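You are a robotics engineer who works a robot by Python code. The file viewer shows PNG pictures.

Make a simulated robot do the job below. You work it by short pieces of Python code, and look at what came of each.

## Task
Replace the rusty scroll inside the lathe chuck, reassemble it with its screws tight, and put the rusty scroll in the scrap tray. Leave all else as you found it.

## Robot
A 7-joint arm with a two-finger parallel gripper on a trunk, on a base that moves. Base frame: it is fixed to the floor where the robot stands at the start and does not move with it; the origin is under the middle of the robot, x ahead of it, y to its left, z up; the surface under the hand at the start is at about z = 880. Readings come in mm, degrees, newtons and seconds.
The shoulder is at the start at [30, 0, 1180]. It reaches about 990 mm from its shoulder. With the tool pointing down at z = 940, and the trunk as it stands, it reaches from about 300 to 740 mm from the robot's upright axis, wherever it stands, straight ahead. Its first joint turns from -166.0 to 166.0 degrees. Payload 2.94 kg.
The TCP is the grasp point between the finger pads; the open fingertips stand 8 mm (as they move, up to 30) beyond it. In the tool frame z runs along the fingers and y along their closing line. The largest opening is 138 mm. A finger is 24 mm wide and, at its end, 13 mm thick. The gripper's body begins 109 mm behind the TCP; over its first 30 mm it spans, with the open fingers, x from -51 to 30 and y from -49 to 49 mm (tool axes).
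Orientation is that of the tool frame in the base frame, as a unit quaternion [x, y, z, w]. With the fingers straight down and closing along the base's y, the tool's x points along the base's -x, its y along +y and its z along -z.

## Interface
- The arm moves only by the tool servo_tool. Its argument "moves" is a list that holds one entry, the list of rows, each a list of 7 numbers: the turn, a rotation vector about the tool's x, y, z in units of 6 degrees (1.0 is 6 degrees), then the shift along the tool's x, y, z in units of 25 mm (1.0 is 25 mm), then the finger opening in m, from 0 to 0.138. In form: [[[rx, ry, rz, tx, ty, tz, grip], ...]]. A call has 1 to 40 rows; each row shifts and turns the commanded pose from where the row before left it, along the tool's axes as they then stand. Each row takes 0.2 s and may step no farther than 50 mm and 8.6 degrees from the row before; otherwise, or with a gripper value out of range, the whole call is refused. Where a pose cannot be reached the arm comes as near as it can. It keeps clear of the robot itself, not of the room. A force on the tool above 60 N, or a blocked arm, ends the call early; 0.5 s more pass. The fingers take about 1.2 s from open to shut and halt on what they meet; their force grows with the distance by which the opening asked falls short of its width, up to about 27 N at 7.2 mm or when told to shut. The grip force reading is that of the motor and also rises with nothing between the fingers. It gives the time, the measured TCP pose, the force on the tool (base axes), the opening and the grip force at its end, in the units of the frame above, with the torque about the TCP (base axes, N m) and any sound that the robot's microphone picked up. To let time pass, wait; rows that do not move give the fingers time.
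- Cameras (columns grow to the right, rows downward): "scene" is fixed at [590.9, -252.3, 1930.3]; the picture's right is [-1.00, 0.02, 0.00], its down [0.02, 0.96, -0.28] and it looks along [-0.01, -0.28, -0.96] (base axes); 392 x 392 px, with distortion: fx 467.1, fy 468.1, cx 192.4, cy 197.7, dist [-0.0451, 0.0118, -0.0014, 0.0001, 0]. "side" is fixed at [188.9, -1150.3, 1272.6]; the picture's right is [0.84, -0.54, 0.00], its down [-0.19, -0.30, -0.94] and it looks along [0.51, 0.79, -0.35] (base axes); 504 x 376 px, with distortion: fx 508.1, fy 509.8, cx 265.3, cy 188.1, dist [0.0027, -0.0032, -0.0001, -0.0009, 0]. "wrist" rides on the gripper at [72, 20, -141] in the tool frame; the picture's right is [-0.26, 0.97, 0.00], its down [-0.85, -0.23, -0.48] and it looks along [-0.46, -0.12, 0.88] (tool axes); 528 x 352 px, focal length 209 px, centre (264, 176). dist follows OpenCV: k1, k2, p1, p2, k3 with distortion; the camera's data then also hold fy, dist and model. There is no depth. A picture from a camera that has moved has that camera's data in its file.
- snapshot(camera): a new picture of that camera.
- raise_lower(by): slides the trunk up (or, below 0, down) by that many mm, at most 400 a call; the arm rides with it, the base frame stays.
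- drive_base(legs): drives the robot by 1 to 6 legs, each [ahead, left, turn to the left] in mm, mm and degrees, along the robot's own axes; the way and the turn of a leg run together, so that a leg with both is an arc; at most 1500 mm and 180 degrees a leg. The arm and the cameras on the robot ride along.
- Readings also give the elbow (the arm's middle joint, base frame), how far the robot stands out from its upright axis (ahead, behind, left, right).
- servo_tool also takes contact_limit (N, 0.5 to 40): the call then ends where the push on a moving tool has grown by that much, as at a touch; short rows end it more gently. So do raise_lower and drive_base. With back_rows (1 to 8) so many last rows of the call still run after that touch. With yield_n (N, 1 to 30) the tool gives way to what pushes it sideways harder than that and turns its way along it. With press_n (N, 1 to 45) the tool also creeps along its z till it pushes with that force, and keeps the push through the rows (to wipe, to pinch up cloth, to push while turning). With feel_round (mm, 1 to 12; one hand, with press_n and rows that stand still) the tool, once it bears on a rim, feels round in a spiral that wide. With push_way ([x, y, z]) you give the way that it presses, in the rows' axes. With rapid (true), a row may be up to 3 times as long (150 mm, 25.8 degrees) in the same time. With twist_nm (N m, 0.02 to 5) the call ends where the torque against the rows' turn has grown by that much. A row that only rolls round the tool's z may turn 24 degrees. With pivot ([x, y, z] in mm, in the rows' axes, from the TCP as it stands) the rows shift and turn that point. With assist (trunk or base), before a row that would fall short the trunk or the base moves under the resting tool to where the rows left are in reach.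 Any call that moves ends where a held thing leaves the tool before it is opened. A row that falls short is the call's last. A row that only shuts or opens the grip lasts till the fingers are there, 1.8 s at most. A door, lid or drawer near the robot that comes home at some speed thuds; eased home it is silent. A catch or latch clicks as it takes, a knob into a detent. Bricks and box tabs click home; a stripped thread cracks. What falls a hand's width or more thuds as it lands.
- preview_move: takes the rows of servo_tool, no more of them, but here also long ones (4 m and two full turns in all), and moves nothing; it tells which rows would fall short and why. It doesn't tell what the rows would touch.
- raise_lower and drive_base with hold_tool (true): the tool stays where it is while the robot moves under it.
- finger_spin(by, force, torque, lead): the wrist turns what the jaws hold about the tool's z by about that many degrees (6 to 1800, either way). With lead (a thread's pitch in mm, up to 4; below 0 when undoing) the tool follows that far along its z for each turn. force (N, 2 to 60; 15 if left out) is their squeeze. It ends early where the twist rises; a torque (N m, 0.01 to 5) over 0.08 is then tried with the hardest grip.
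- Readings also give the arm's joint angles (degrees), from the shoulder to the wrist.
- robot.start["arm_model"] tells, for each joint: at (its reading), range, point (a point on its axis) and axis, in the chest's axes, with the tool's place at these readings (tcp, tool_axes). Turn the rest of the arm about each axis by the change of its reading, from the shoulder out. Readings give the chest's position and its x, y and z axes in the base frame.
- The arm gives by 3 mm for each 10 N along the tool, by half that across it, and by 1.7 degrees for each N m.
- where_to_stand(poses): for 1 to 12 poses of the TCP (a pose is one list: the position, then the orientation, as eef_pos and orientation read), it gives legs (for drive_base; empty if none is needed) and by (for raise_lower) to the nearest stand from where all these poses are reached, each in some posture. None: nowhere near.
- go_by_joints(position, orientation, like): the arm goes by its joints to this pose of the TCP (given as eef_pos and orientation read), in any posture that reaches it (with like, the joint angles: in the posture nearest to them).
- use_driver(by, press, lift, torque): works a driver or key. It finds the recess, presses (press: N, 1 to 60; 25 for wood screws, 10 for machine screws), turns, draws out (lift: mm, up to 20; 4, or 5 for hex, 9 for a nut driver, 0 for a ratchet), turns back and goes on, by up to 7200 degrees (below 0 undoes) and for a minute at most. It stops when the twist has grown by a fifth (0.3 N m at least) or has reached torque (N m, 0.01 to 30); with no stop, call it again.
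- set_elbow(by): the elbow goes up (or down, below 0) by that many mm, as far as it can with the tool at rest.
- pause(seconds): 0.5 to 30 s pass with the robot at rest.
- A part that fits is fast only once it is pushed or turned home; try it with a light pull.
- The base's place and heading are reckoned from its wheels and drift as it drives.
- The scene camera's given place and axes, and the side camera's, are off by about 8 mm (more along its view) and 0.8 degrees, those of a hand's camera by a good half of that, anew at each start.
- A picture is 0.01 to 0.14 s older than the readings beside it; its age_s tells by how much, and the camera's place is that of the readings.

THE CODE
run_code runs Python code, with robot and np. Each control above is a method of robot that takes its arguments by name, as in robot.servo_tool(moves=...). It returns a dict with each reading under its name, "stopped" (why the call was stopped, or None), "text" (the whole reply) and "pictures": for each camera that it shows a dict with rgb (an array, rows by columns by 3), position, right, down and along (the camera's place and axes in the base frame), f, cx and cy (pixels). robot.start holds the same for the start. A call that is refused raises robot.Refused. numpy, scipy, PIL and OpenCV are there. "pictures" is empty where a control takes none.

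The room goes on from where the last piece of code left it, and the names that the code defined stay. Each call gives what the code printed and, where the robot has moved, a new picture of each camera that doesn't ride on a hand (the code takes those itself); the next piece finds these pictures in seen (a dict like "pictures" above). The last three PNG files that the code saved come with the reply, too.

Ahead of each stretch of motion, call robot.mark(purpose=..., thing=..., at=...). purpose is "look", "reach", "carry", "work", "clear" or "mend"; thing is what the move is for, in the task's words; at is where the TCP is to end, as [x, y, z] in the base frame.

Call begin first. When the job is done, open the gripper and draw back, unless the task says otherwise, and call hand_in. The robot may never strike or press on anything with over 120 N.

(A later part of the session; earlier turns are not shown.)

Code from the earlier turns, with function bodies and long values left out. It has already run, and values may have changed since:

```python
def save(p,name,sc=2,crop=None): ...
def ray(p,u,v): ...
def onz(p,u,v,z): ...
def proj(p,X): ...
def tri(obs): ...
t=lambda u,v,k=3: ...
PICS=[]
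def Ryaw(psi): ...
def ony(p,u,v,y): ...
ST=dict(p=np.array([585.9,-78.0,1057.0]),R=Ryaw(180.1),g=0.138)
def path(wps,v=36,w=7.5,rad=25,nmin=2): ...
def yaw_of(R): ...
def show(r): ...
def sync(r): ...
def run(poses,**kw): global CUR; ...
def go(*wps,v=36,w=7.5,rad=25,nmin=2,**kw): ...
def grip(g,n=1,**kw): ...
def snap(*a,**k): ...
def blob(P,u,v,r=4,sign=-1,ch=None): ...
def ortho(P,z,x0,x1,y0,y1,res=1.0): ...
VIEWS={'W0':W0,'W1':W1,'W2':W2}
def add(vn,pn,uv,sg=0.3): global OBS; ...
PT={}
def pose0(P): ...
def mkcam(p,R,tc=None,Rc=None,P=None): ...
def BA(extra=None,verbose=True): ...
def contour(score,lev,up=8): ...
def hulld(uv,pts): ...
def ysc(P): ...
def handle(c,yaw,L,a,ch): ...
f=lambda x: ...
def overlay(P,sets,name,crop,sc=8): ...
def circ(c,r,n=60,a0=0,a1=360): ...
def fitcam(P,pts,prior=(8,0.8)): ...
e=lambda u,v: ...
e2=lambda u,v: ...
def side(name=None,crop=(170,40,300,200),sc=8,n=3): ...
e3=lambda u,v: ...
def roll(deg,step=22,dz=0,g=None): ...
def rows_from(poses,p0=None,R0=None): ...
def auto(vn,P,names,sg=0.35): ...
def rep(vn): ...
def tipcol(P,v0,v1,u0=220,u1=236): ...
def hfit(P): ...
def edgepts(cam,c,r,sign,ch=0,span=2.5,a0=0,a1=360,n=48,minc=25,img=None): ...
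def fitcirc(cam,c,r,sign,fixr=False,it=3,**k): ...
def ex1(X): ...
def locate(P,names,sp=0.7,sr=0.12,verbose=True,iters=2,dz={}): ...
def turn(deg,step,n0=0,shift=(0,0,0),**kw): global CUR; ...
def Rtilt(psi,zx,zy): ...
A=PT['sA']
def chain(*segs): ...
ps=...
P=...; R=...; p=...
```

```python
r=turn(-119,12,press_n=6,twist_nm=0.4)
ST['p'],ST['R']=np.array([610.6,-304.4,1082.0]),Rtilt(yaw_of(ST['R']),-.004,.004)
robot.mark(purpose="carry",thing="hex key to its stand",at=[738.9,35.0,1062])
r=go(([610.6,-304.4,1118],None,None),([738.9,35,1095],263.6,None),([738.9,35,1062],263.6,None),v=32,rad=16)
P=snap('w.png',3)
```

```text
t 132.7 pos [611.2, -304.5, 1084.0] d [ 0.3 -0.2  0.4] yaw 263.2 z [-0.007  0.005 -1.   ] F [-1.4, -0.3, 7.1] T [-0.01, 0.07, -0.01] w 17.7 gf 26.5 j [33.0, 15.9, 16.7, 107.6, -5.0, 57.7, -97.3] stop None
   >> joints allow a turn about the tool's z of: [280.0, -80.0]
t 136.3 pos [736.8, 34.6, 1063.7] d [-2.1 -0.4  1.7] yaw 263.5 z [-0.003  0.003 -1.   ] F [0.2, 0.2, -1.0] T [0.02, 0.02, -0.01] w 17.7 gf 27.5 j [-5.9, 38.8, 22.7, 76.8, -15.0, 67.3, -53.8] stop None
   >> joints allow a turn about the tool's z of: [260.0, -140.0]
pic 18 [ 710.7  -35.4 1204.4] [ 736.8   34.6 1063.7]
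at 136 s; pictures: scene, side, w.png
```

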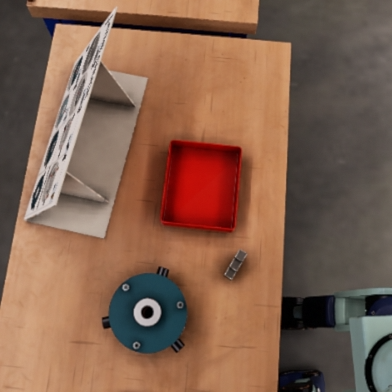

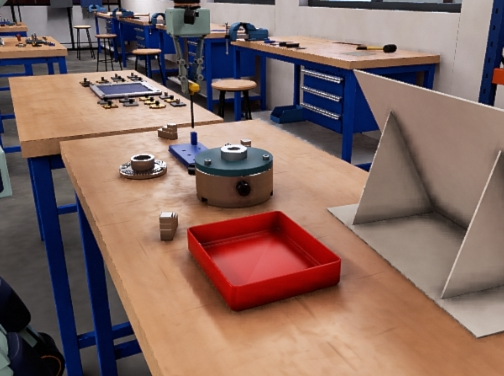

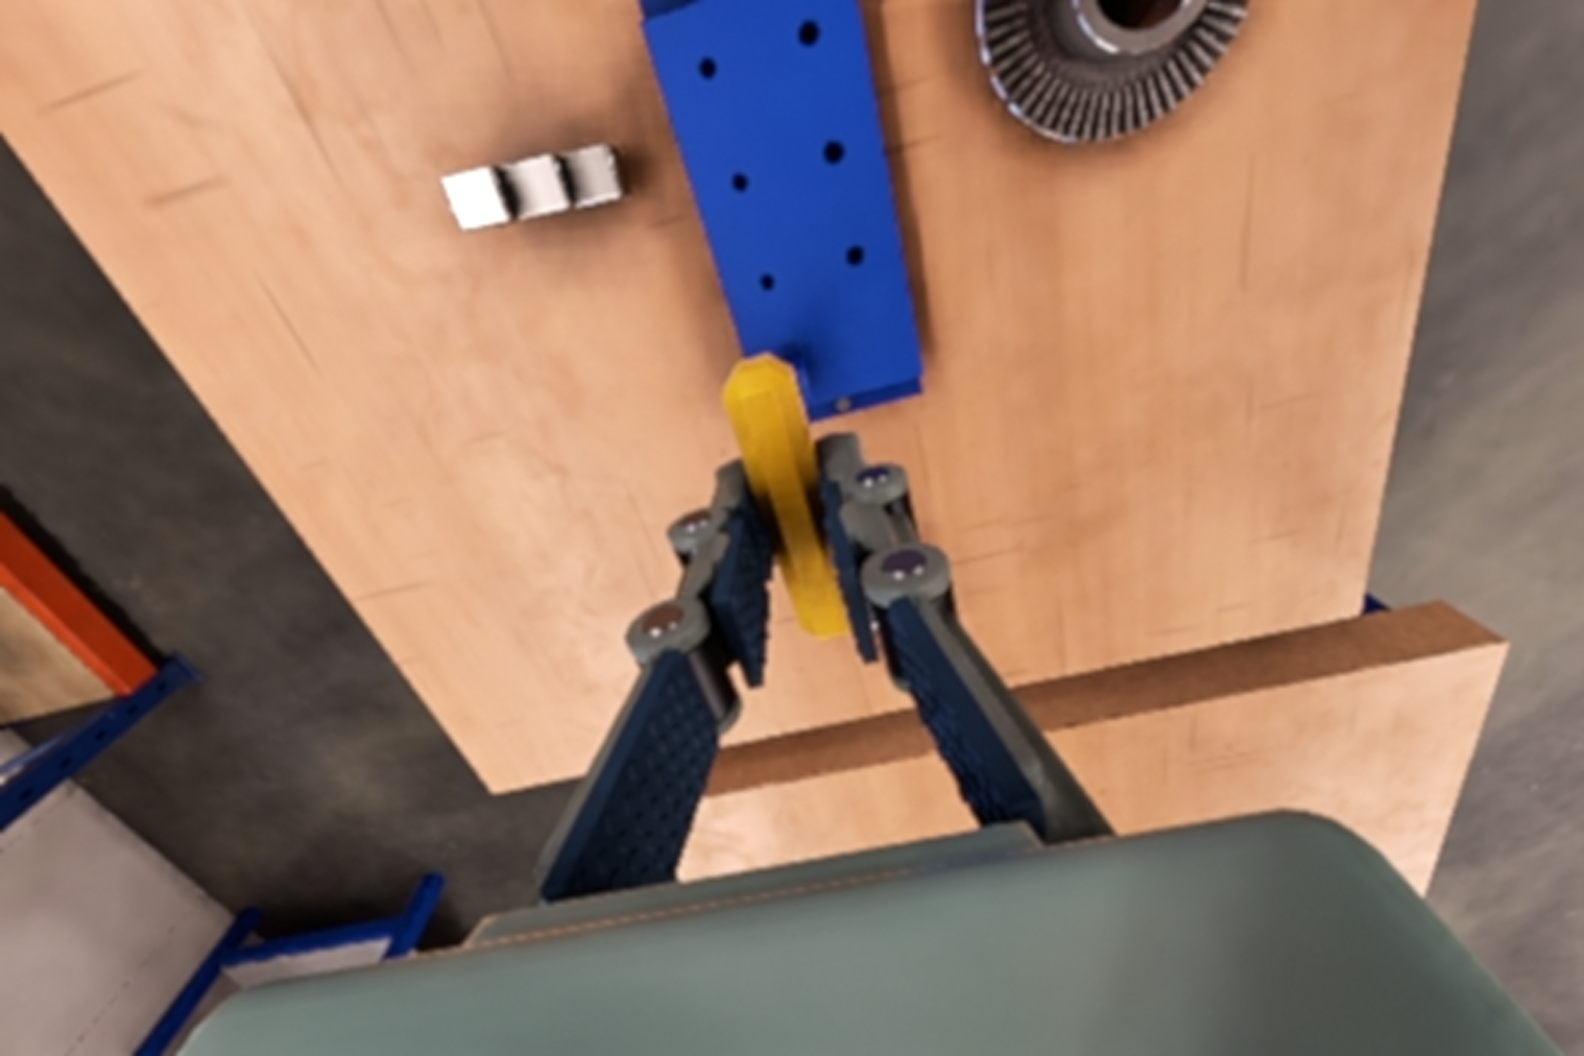

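```python
auto('W18',P,['h1','h2','h3','p1','p2','p3','b2'])
for i in(10,15,16):
    Q=PICS[i];VIEWS['W%d'%i]=Q
    for n,X,uv in Q['ob']: add('W%d'%i,n if n=='hub' or (n=='sA') else n+'2',uv,.3)
PT['sB2']=PT['sB']+[0,0,1];PT['sC2']=PT['sC']+[0,0,.5]
def ex2(X): return np.r_[ex1(X),(X['sB2']-X['sB']-[0,0,1])/[.1,.1,.3],(X['sC2']-X['sC']-[0,0,.5])/[.1,.1,.3]]
BA(ex2)
p,R=rep('W18');print('tip',p+R[:,2]*124,'tube',2*PT['p3']-PT['p2'])
S9=side('a.png',(175,105,215,150),16);print(tipcol(S9,122,128,186,200).round(2))
```

```text
h1 [0.7 0.1]; h2 [ 0.5 -0.1]; h3 [0.4 0. ]; p1 [0.5 0.1]; p2 [ 0.6 -0. ]; p3 [0.5 0.1]; b2 [-0.1 -0.5]; 
ext [ 2.85 -0.96 -2.28 -0.31  0.03  0.25] sd [0.55 0.29 1.18 0.07 0.1  0.08] cost 35.7 n 169
W0 [ 0.27 -1.87  0.07 -0.04  0.    0.06] vs cmd [ 0.3 -2.3 -0.1]
W1 [-0.5   0.39 -0.19 -0.    0.06  0.05] vs cmd [-0.5  0.4 -0.6]
W2 [ 0.34 -0.23  0.06 -0.02 -0.01  0.02] vs cmd [ 0.5 -0.2  1.2]
W3 [-0.12 -0.17  0.05 -0.02  0.01 -0.02] vs cmd [ 0.1  0.  -0. ]
W4 [ 0.48  0.22  0.22  0.05 -0.07 -0.05] vs cmd [-0.1  0.3 -0.1]
W5 [-0.28  0.37 -0.19  0.03  0.03 -0.01] vs cmd [ 1.2  0.6 -0.5]
W6 [0.12 0.2  0.06 0.04 0.02 0.17] vs cmd [-0.8 -0.  -0.4]
W8 [ 0.22 -0.08  0.19 -0.01 -0.07 -0.37] vs cmd [ 0.5 -0.1 -0. ]
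W9 [-0.17  0.01 -0.38 -0.02  0.03  0.05] vs cmd [ 1.   0.2 -1. ]
W18 [ 0.19 -0.17  0.16 -0.01 -0.01  0.03] vs cmd [-1.2 -0.7  1.8]
W10 [-0.08 -0.32  0.13 -0.01  0.    0.03] vs cmd [ 2.9  0.4 -3.2]
W15 [ 0.3  -0.1  -0.05 -0.01 -0.01 -0.  ] vs cmd [-0.7 -0.2 -1.1]
W16 [-0.56 -0.03 -0.15 -0.    0.04 -0.01] vs cmd [ 0.8 -0.4  1.1]
b1 [ 700.9 -116.   882. ] [0.4 0.4 2. ]
b2 [720.9  64.9 882.8] [0.5 0.5 1.6]
c1 [ 741.8 -113.4  894.8] [1.1 1.  2. ]
c2 [680.2  75.4 878.8] [0.7 0.7 2. ]
c3 [ 659.3 -117.6  877.5] [0.6 0.5 1.8]
h1 [682.9 -85.7 894.9] [0.3 0.3 1.3]
h2 [687.6 -44.  894.9] [0.3 0.3 1.3]
h3 [692.3  -2.2 894.9] [0.4 0.4 1.3]
hub [ 676.6 -290.8  974.3] [0.3 0.3 1.4]
p1 [724.6 -90.4 894.9] [0.3 0.3 1.3]
p2 [729.4 -48.6 894.9] [0.3 0.3 1.3]
p3 [734.1  -6.9 894.9] [0.4 0.4 1.3]
sA [ 610.5 -304.   964.7] [0.4 0.4 1.3]
sB [ 698.2 -226.8  964.7] [0.3 0.3 1.3]
sB2 [ 698.2 -226.8  965.7] [0.3 0.3 1.3]
sC [ 721.2 -341.4  964.7] [0.4 0.4 1.3]
sC2 [ 721.2 -341.4  965.3] [0.4 0.4 1.3]
fing [ 13.2  14.3 -76.3  13.3  13.3 -36.6  11.8   0.2  28.2  28.9   8.3] [17.7, 50, 137.9]
big res [('W6', 'sC', array([ 2.1, -1.6]))] [((137.9, 'tf', -1), array([-1.6, -0. ]))]
W18 pose [ 737.7   34.3 1063.8] yaw 263.6 z [-0.0022  0.0021 -1.    ] vs cmd [-1.2 -0.7  1.8]
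tip [737.45882496  34.50581356 939.75404775] tube [738.76065143  34.88254864 894.91425234]
[192.18 192.27 192.1  192.09 191.6  191.42]
at 136 s; pictures: a.png
```

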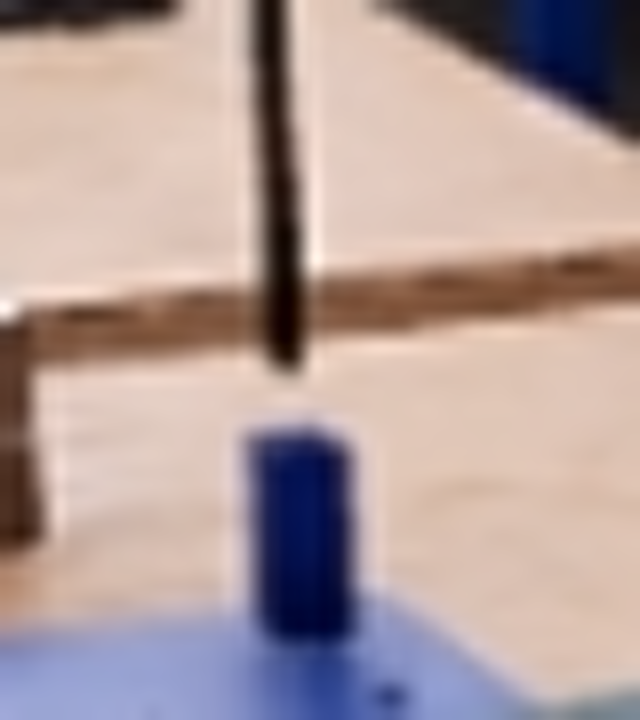

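```python
ST['p'],ST['R']=p,R
r=go(([738.9,34.9,1057],263.6,None),([738.9,34.9,1004],None,None),v=5,rad=3,contact_limit=5)
P=snap();S9=side('a.png',(165,80,225,160),10)
```

```text
t 139.8 pos [738.9, 34.3, 1005.4] d [ 0.  -0.6  1.4] yaw 263.7 z [ 0.  0. -1.] F [0.9, -1.8, 0.8] T [-0.11, -0.04, 0.02] w 17.7 gf 26.6 j [-6.6, 42.8, 21.4, 80.1, -16.5, 60.3, -52.6] stop stopped in row 14: the force on the tool changed by as much as was asked; the commanded pose now lies on the row's line, as far along as the tool got
   >> joints allow a turn about the tool's z of: [270.0, -140.0]
   >> stopped in row 14: the force on the tool changed by as much as was asked; the commanded pose now lies on the row's line, as far along as the tool got
pic 19 [ 712.7  -35.2 1145.7] [ 738.9   34.3 1005.4]
at 140 s; pictures: scene, side, a.png
```

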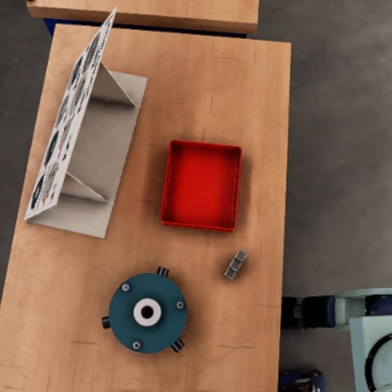

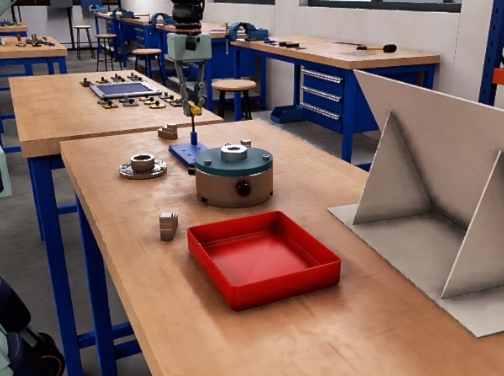

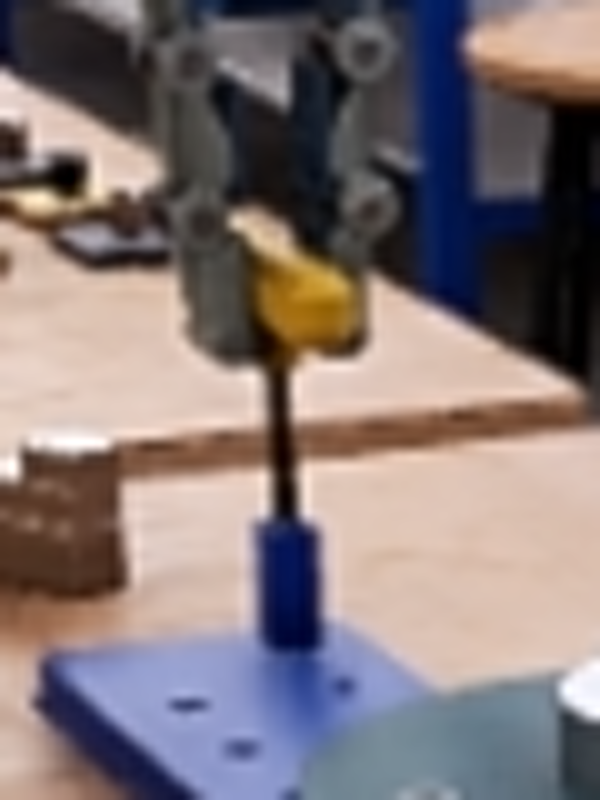

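```python
robot.mark(purpose="clear",thing="hex key",at=[738.9,34.9,1050])
ST['p'],ST['R']=np.array([738.9,34.9,1005.2]),Ryaw(263.6)
r=grip(32)
robot.mark(purpose="reach",thing="cover screw 1",at=[698.2,-226.8,987])
r=go(([738.9,34.9,1058],None,None),([722,-90,1055],195,28),([698.2,-226.8,1035],132,24),([698.2,-226.8,1003],125,24),v=32,w=8,rad=18)
P=snap('w.png',3)
```

```text
t 140.3 pos [739.6, 36.4, 1004.5] d [ 0.7  1.5 -0.7] yaw 263.7 z [ 0.  0. -1.] F [-0.3, -0.3, 0.4] T [-0.01, -0.01, -0.02] w 31.8 gf 0.0 j [-6.7, 42.8, 21.4, 80.0, -16.5, 60.3, -52.5] stop None
   >> mean force: [-0.15, -0.19, 0.22]
   >> joints allow a turn about the tool's z of: [270.0, -140.0]
t 145.0 pos [698.4, -226.2, 1002.7] d [ 0.2  0.6 -0.3] yaw 125.1 z [ 0.002  0.004 -1.   ] F [0.4, -0.3, 0.0] T [-0.02, 0.0, 0.01] w 24.4 gf 0.1 j [-0.6, 31.2, -10.0, 98.7, 6.9, 50.6, 42.4] stop None
   >> joints allow a turn about the tool's z of: [170.0, -260.0]
pic 20 [ 672.9 -155.3 1143.8] [ 698.4 -226.2 1002.7]
at 145 s; pictures: scene, side, w.png
```

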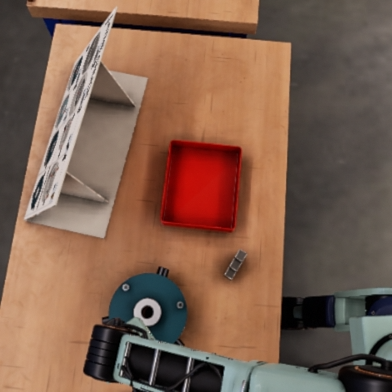

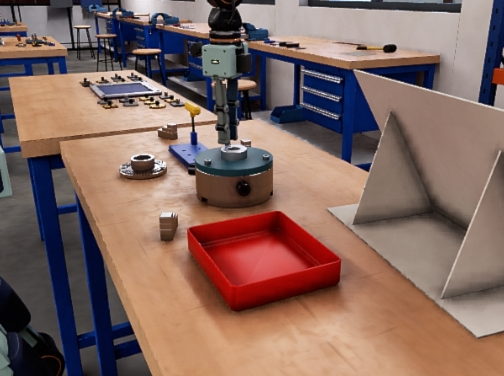

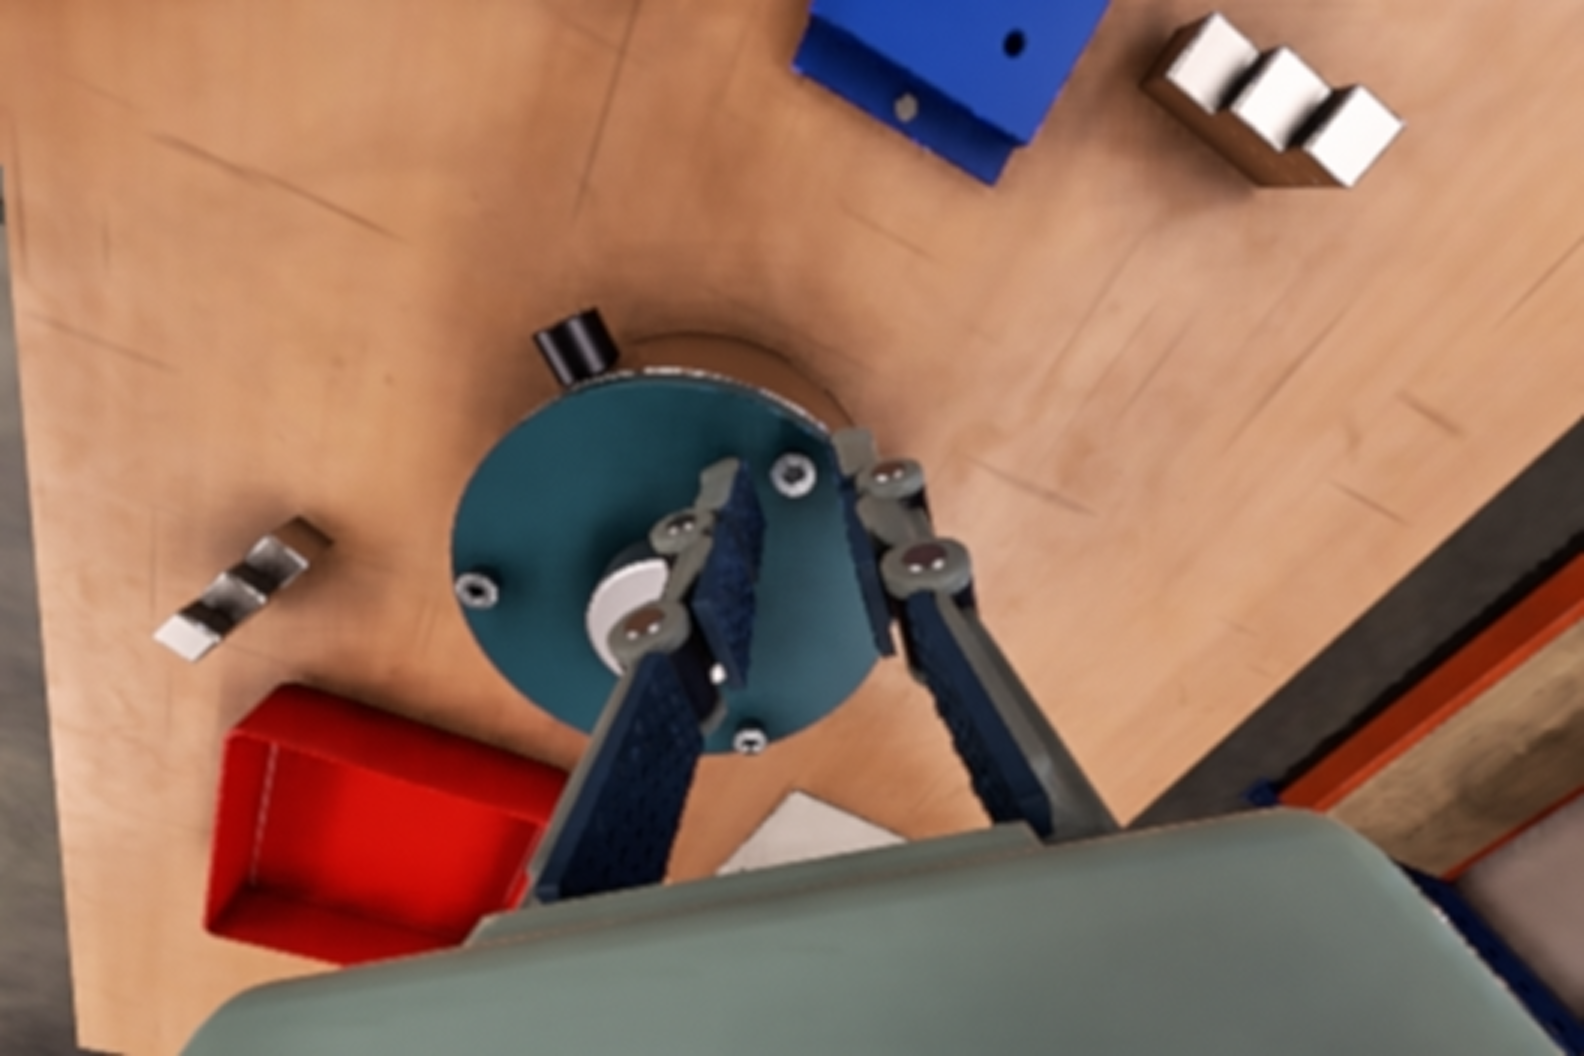

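```python
p,R=locate(P,['sA','sB','sC','p1','b1'],dz={'sB':1,'sC':.5,'sA':.55})
c=fitcirc(P['cam'],PT['sB2'],6.8,1,span=2.5);print(c,R.T@(c[0]-p))
ST['p']=(ST['p']+p)/2
ps=path([([698.2,-226.8,993],None,22)],v=6)+[(np.array([698.2,-226.8,z]),ST['R'],.022) for z in np.arange(991,979,-1.2)]
r=run(ps,contact_limit=3)
P=snap('w.png',8,crop=(210,115,320,215));S=side('a.png',(205,110,255,160),16)
```

```text
loc [ 698.5 -226.  1002.3] yaw 125.2 z [ 0.001   0.0027 -1.    ] corr [ 0.19 -0.27 -0.4  -0.03  0.03  0.08] res [('sA', [0.0, 0.0]), ('sB', [0.1, 0.0]), ('sC', [0.1, -0.0]), ('p1', [-0.2, 0.1]), ('b1', [0.1, -0.1])]
(array([ 698.16221765, -226.81423339,  965.71405642]), np.float64(6.838010226480475), np.float64(0.11158663649142841), 48) [-0.534843   -0.84648219 36.53878276]
t 147.2 pos [698.6, -227.0, 989.0] d [ 0.4 -0.2  8.8] yaw 125.2 z [ 0.004  0.003 -1.   ] F [-0.3, -0.6, 0.5] T [-0.06, 0.0, -0.01] w 22.4 gf 0.0 j [-0.4, 32.4, -9.9, 99.3, 7.2, 48.8, 42.1] stop stopped in row 9: the force on the tool changed by as much as was asked; the commanded pose now lies on the row's line, as far along as the tool got
   >> joints allow a turn about the tool's z of: [170.0, -260.0]
   >> stopped in row 9: the force on the tool changed by as much as was asked; the commanded pose now lies on the row's line, as far along as the tool got
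pic 21 [ 672.9 -157.1 1129.6] [ 698.6 -227.   989. ]
at 147 s; pictures: scene, side, w.png, a.png
```

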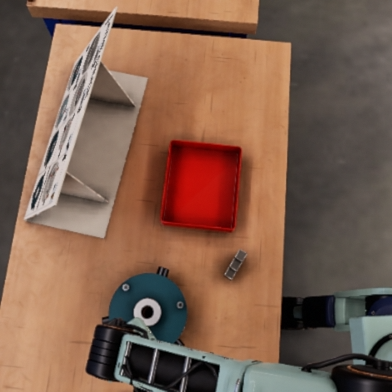

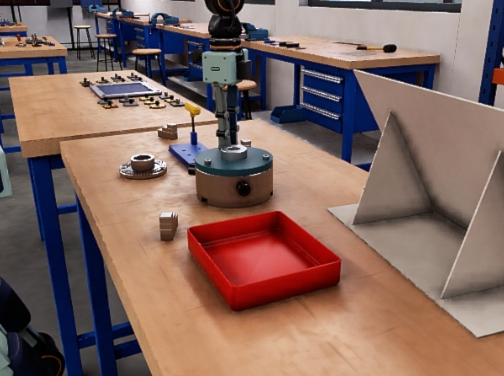

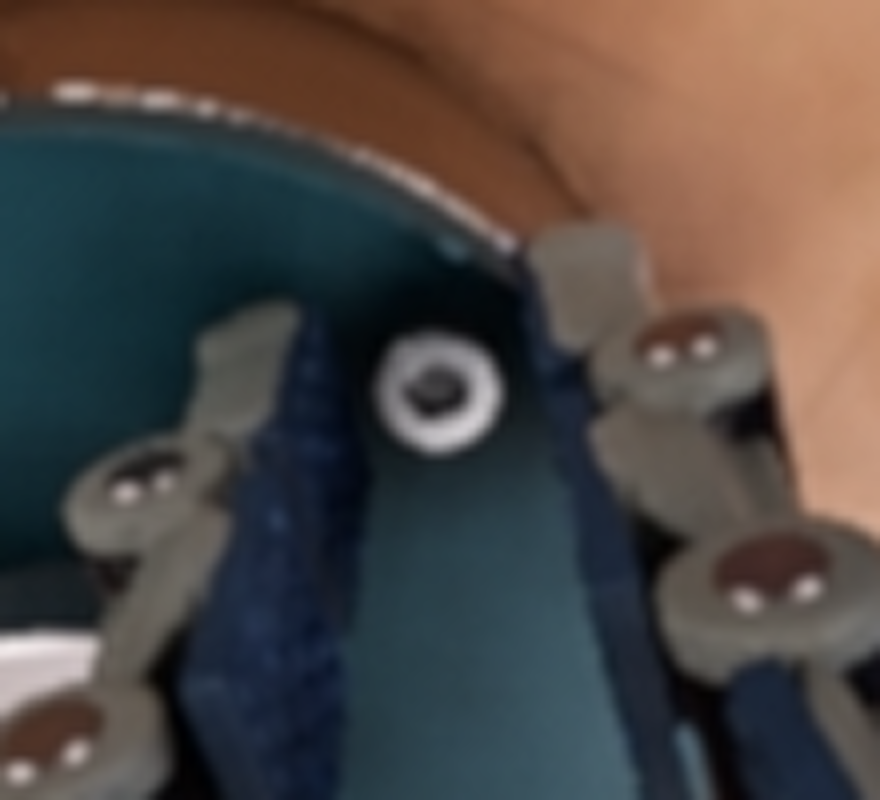

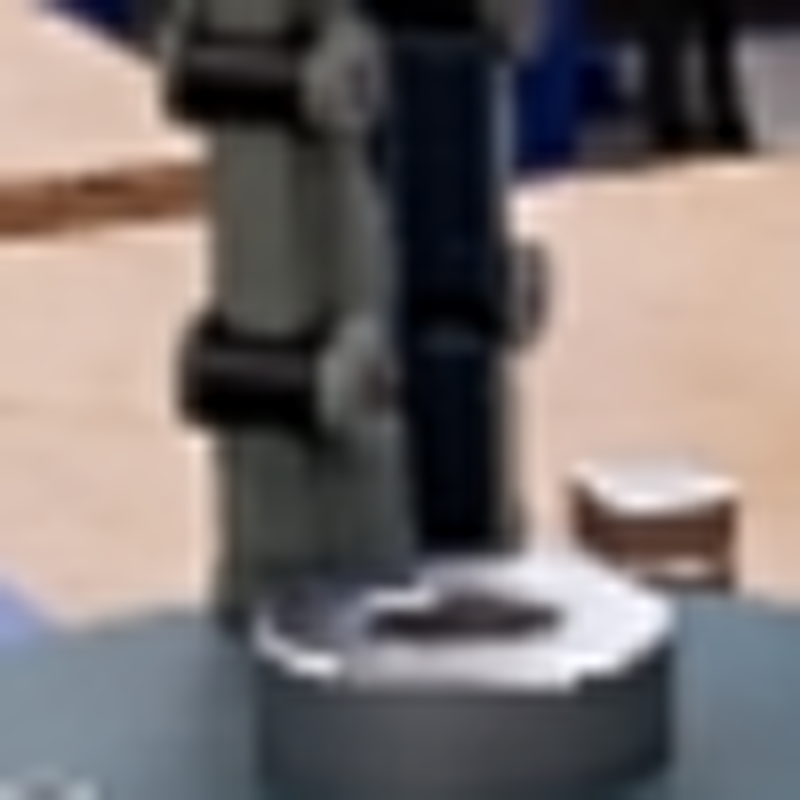

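```python
robot.mark(purpose="work",thing="cover screw 1",at=[698.2,-226.8,996])
r=robot.servo_tool(moves=[[[0,0,0,0,0,-0.8/25,0.021]]]);show(r)
r=robot.finger_spin(by=-1800,force=15,lead=-1.0);CUR=r;print(r['text']);sync(r);ST['g']=r['width']/1000
P=snap('w.png',8,crop=(210,115,320,215));S=side('a.png',(205,110,255,160),16)
```

```text
t 148.1 pos [698.2, -227.5, 990.3] d [-0.4 -0.5  1.3] yaw 125.2 z [ 0.004  0.003 -1.   ] F [0.1, -0.7, 0.1] T [-0.01, 0.02, 0.0] w 20.5 gf 0.0 j [-0.5, 32.3, -9.9, 99.1, 7.2, 49.0, 42.2] stop None
   >> joints allow a turn about the tool's z of: [170.0, -260.0]
time: 216.6
eef_pos: [698.0, -227.3, 994.8]
orientation: [0.999, 0.049, -0.004, 0.003]
contact_force: [0.6, -0.3, 0.1]
mean force: [-0.27, -0.25, 0.26]
ft_torque: [-0.02, 0.0, 0.0]
width: 20.6
grip_force: 0.0
joint angles: [39.0, 39.9, 44.7, 98.5, -33.5, 56.2, -166.9]
elbow: [404.7, -301.9, 1441.9]
trunk travel left (down, up): [-400.0, 54.0]
robot x, y, heading: [163.3, -164.8, 0.1]
stands out: [632.0, 283.0, 283.0, 283.0]
chest position: [165.7, -165.7, 1179.7]
chest axes: [[1.0, 0.0014, 0.0], [-0.0014, 1.0, 0.0], [0.0, 0.0, 1.0]]
fingers rolled: -1140.0
strokes: 7
pic 22 [ 772.8 -237.8 1134.6] [ 698.  -227.3  994.8]
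at 217 s; pictures: scene, side, w.png, a.png
```

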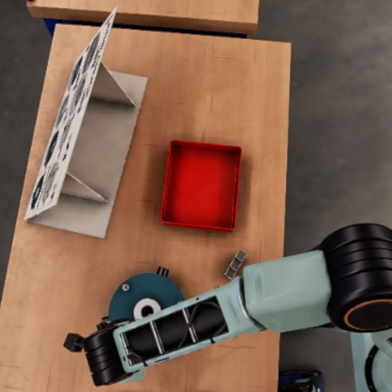

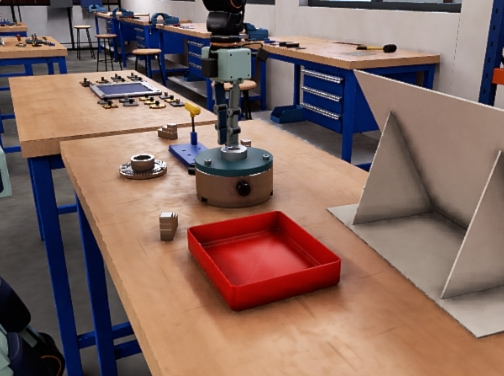

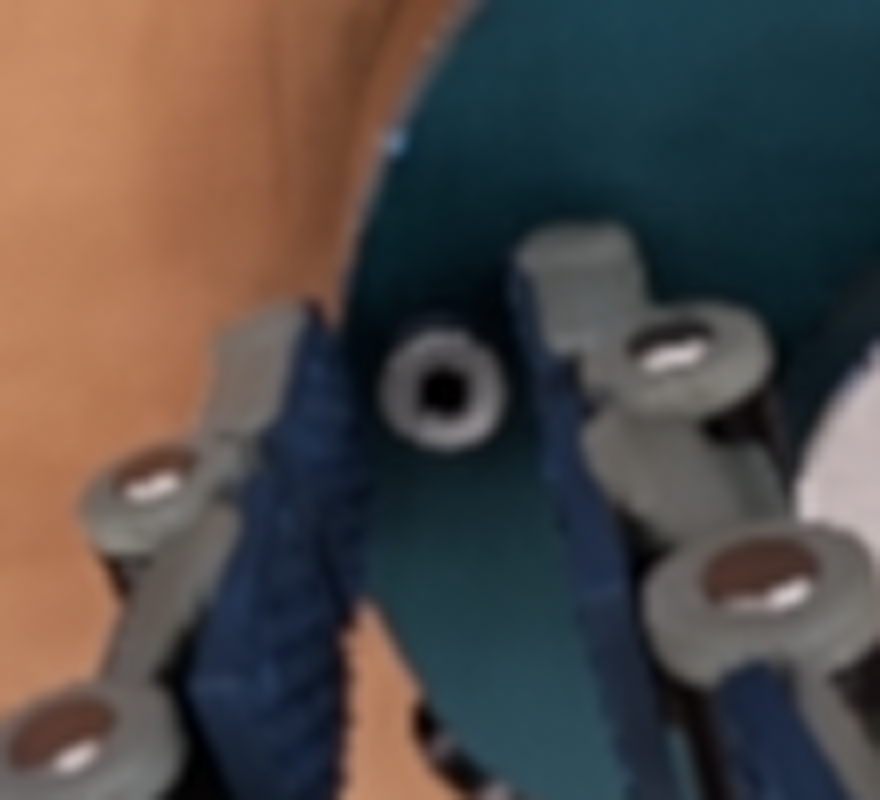

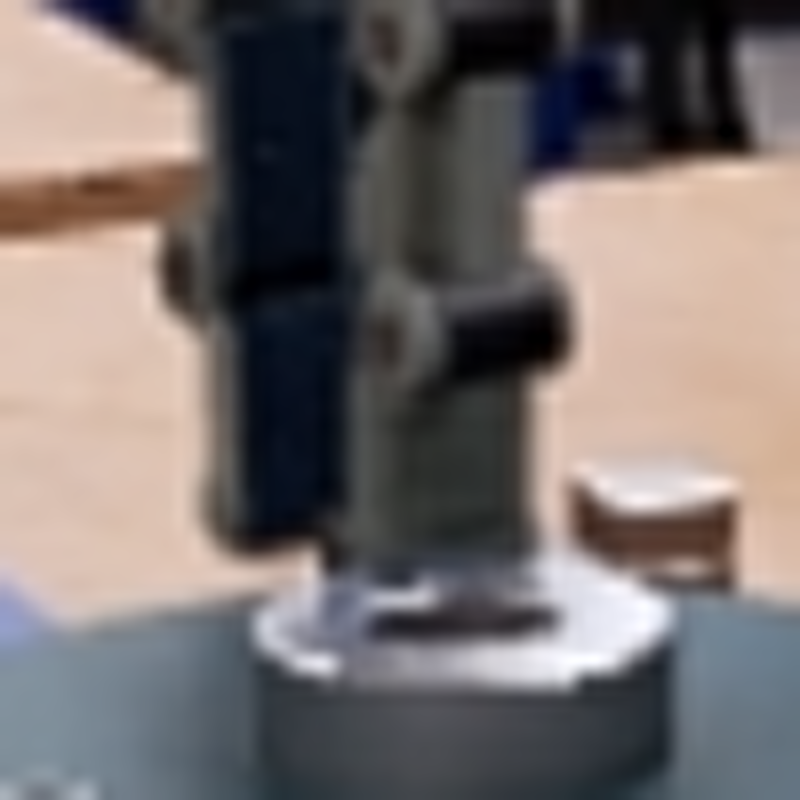

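```python
def headz(P,n,z0):
    c=fitcirc(P['cam'],[*PT[n][:2],z0],6.8,1,span=2.5)[0];uv=proj(P['cam'],c)[0]
    zs=np.arange(z0-10,z0+10,.1);d=[np.linalg.norm(onz(P['cam'],*uv,z)[:2]-PT[n][:2]) for z in zs];i=np.argmin(d);return round(zs[i],1),round(d[i],2)
p,R=locate(P,['sA','sC','hub','h1','p1','b1'],dz={'sC':.5,'sA':.55});print(headz(P,'sB',970))
r=robot.finger_spin(by=-1800,force=15,lead=-1.0);CUR=r;show(r);sync(r);ST['g']=r['width']/1000
P=snap('w.png',8,crop=(210,115,320,215));S=side('a.png',(205,110,255,160),16)
```

```text
loc [ 699.  -226.6  994. ] yaw 5.7 z [-0.0067 -0.0066 -1.    ] corr [ 0.83  0.03 -0.39  0.04 -0.    0.07] res [('sA', [0.0, -0.0]), ('sC', [-0.0, -0.0]), ('hub', [0.0, -0.1]), ('h1', [0.2, 0.0]), ('p1', [0.1, -0.1]), ('b1', [-1.3, 0.2])]
(np.float64(969.8), np.float64(0.17))
t 231.4 pos [697.0, -226.7, 999.0] d [-1.   0.6  4.2] yaw 5.7 z [-0.01  -0.004 -1.   ] F [0.5, 0.5, 0.0] T [0.01, 0.0, 0.01] w 12.8 gf 27.1 j [38.8, 39.2, 44.2, 98.3, -32.2, 56.6, -167.9] stop it has come off its thread and is still held
   >> fingers rolled: -180.0
   >> strokes: 2
   >> stopped: it has come off its thread and is still held
pic 23 [ 773.8 -239.1 1138.5] [ 697.  -226.7  999. ]
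at 231 s; pictures: scene, side, w.png, a.png
```

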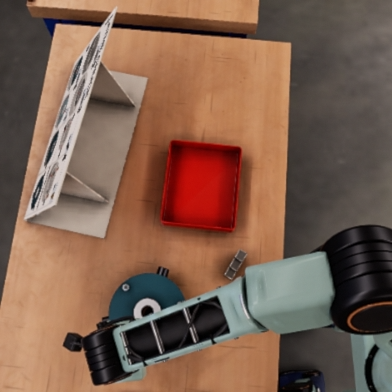

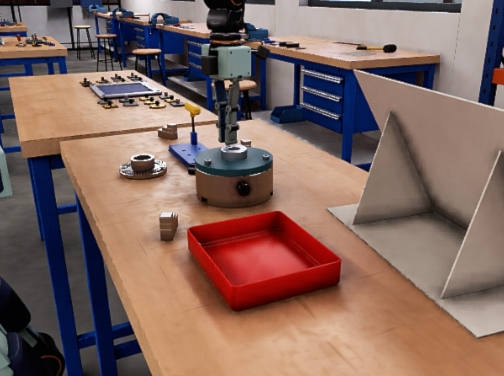

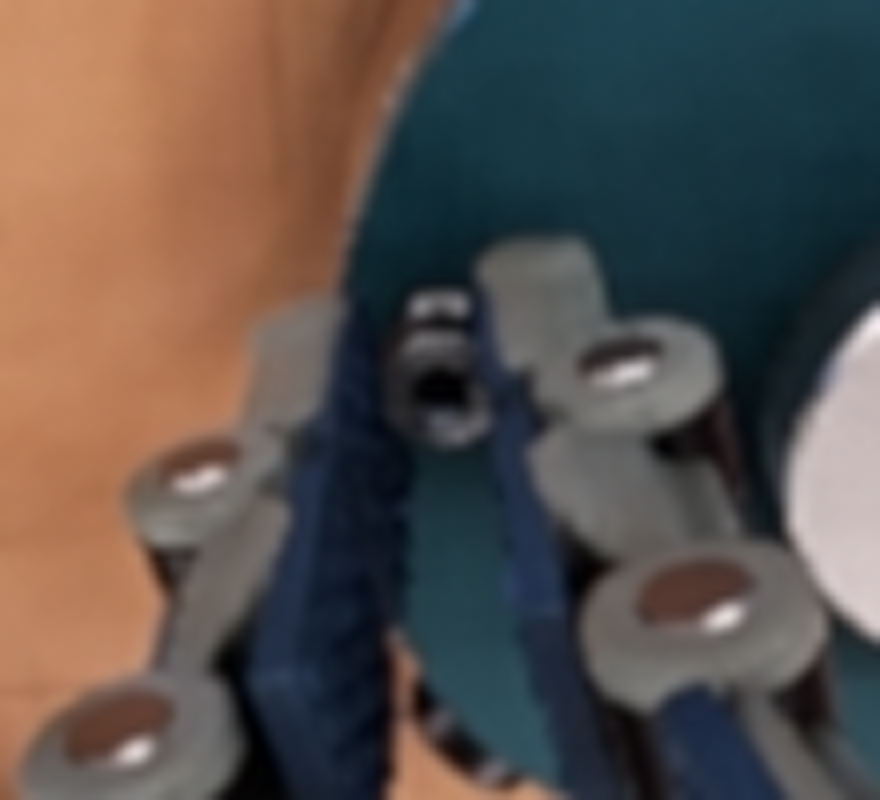

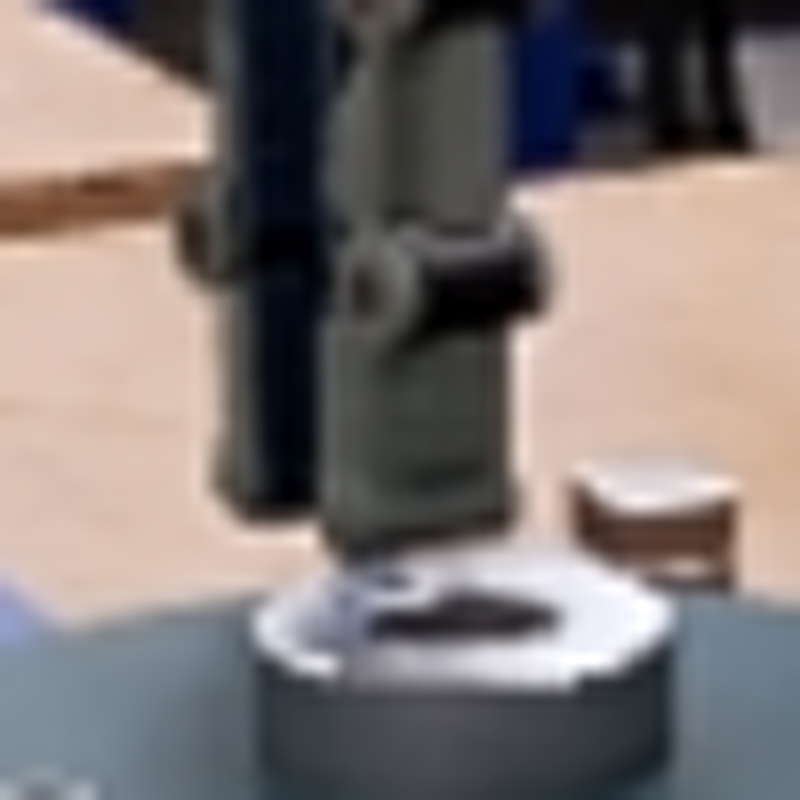

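```python
p,R=locate(P,['sA','sC','hub','h1','p1'],dz={'sC':.5,'sA':.55})
ST['p'],ST['R'],ST['g']=p,R,0.0
h=PT['h1']
robot.mark(purpose="carry",thing="cover screw 1",at=[*h[:2].round(1),926])
r=go(([*p[:2],1032],None,None),([684,-100,1015],320,None),([*h[:2],985],300,None),([*h[:2],955],300,None),v=24,w=8,rad=10)
P=snap('w.png',8,crop=(210,95,320,195));S=side('a.png',(180,130,230,180),16);save(P,'b.png',3)
```

```text
loc [ 698.3 -226.9  998.8] yaw 5.8 z [-0.009  -0.0044 -0.9999] corr [ 0.36 -0.04  0.21  0.04  0.01  0.08] res [('sA', [-0.1, 0.0]), ('sC', [0.1, -0.1]), ('hub', [0.0, -0.1]), ('h1', [0.0, 0.1]), ('p1', [-0.0, 0.1])]
t 234.4 pos [683.6, -84.0, 954.5] d [ 0.7  1.7 -0.5] yaw 300.0 z [-0.001 -0.002 -1.   ] F [0.0, 1.6, 0.0] T [-0.02, 0.0, -0.01] w 12.8 gf 26.3 j [13.6, 37.7, 30.2, 102.6, -25.2, 46.5, -90.9] stop None
   >> joints allow a turn about the tool's z of: [330.0, -110.0]
pic 24 [ 703.5 -158.2 1095.9] [683.6 -84.  954.5]
at 234 s; pictures: scene, side, w.png, a.png, b.png
```

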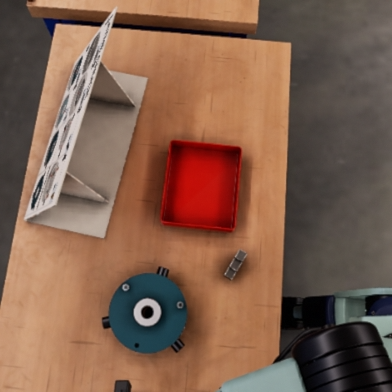

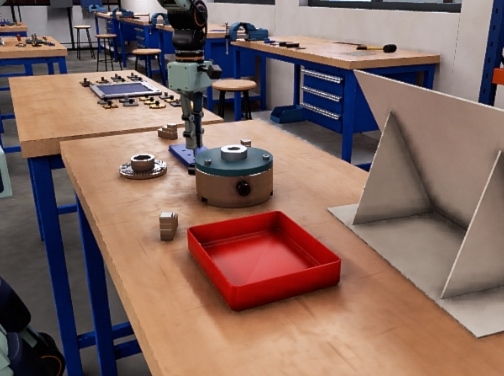

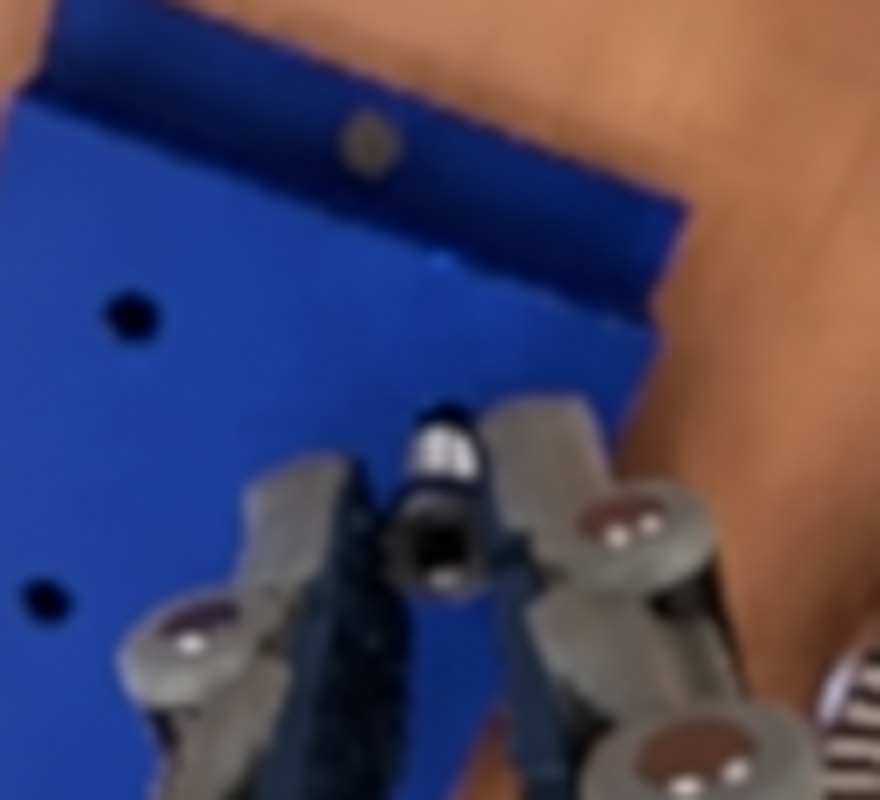

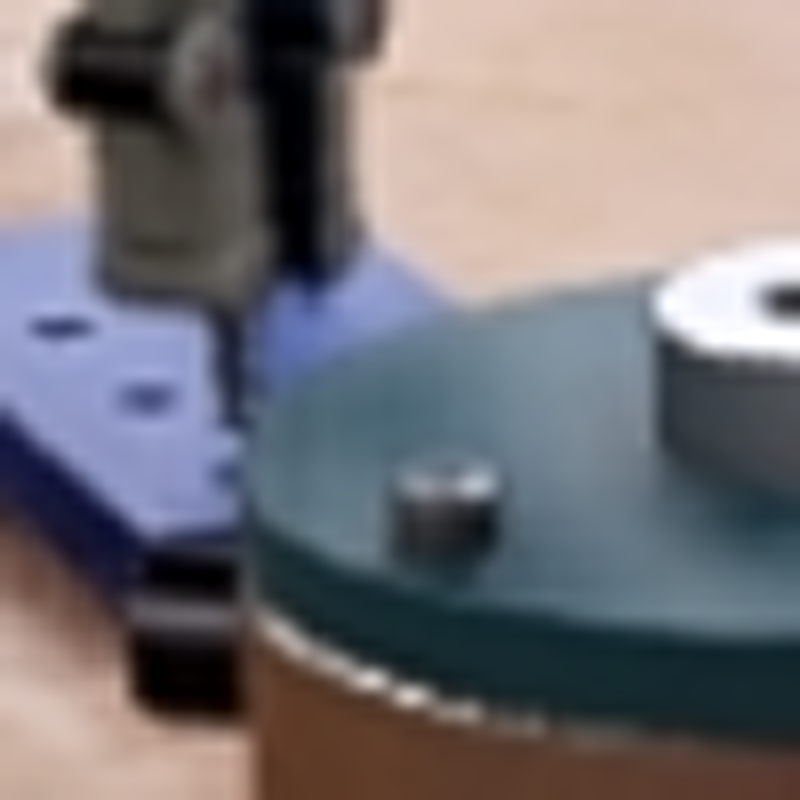

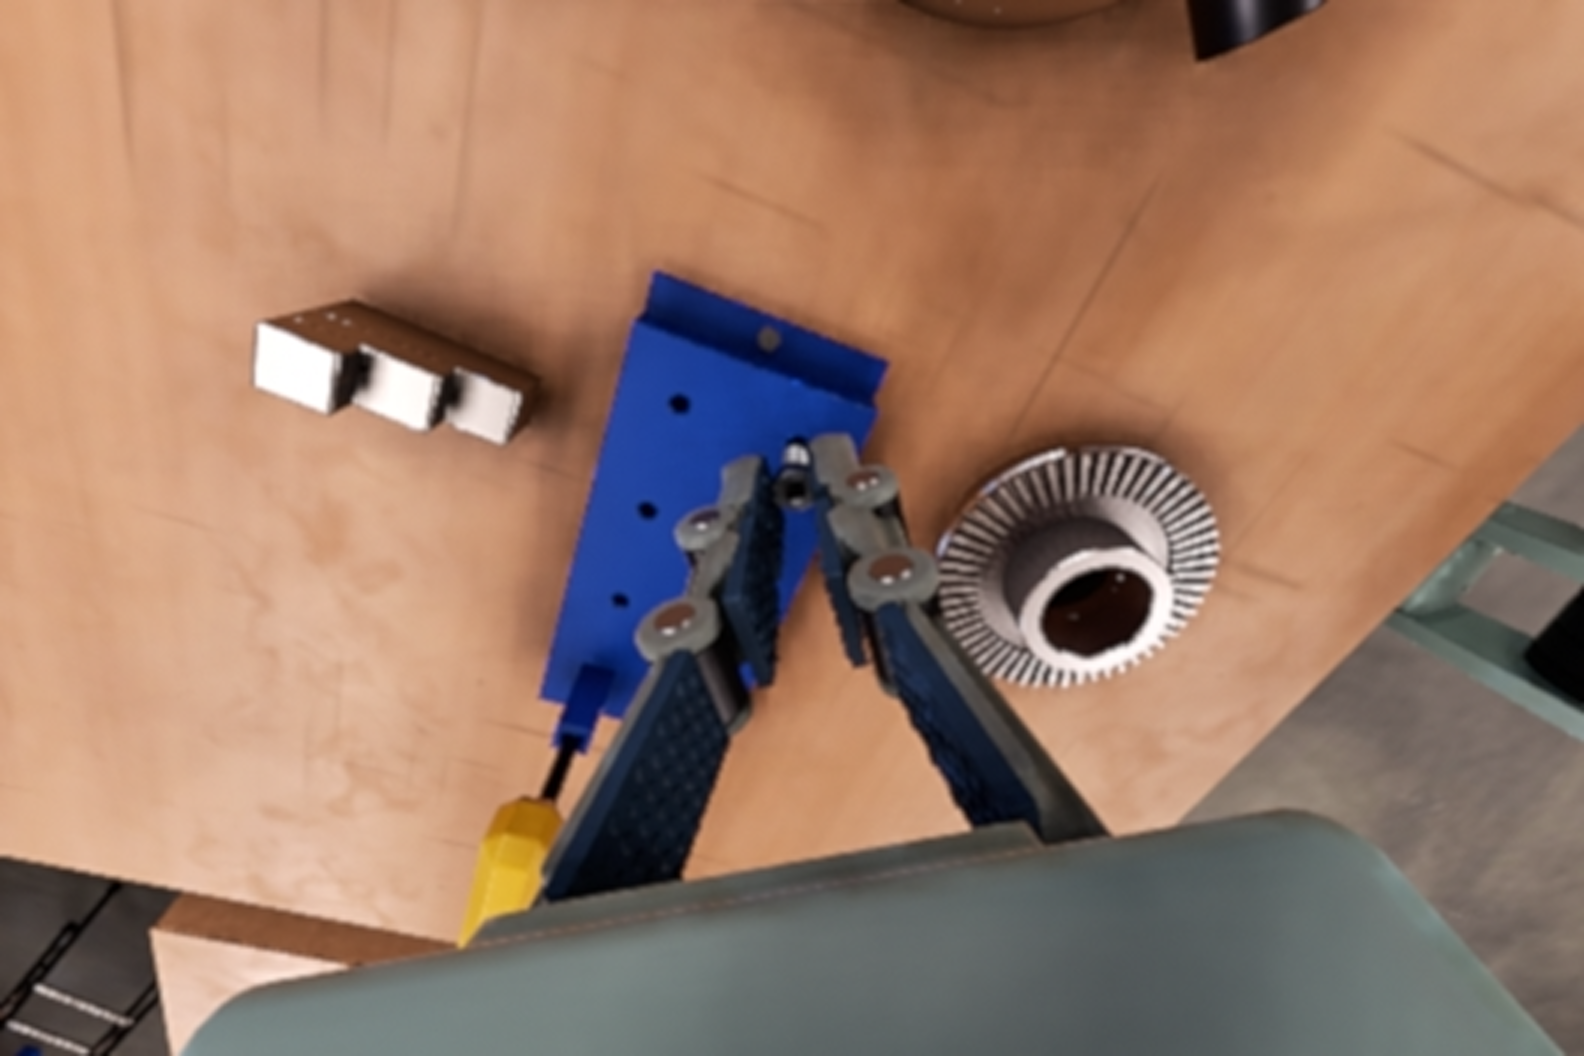

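```python
p,R=locate(P,['p1','p2','p3','b1'])
CT=lambda P:mkcam(np.zeros(3),np.eye(3),P=P)
print('hole in tool',R.T@(PT['h1']-p))
for n,rr in(('p1',3.2),('p2',3.2)):print(fitcirc(P['cam'],PT[n],rr,-1,ch=2,span=2))
Q=VIEWS['W18']
for n,rr in(('h1',3.8),('h2',3.8),('p1',3.2)):print(n,fitcirc(Q['cam'],PT[n],rr,-1,ch=2,span=2.5))
ct=CT(P)
overlay(P,[proj(ct,circ([0,0,24.3],6.5,20)),proj(ct,circ([0,0,52],3.8,14)),proj(P['cam'],circ(PT['h1'],4,14))],'a.png',(245,135,285,175),24)
save(P,'b.png',24,(245,135,285,175))
```

```text
loc [684.  -85.4 954.5] yaw 300.0 z [-6.0e-04 -1.8e-03 -1.0e+00] corr [-0.22 -0.36 -0.19 -0.01  0.01 -0.02] res [('p1', [0.1, 0.0]), ('p2', [0.1, -0.1]), ('p3', [-0.1, 0.0]), ('b1', [-0.0, -0.0])]
hole in tool [-0.30826567  0.99954709 59.57983217]
(array([724.69714656, -90.42125987, 894.88641465]), np.float64(2.8947699979792554), np.float64(0.06644214133194826), 48)
(array([729.37681807, -48.56651281, 894.885958  ]), np.float64(2.8993077033344092), np.float64(0.09606330341948643), 48)
h1 (array([682.72906006, -85.6502305 , 894.88026427]), np.float64(3.5471248359850396), np.float64(0.094566589197981), 48)
h2 (array([687.51059089, -43.96885104, 894.90264897]), np.float64(3.7214254201476633), np.float64(0.06894230479052021), 48)
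p1 (array([724.71533503, -90.32328383, 894.88641465]), np.float64(2.9036050748118303), np.float64(0.019970314553827695), 48)
at 234 s; pictures: a.png, b.png
```

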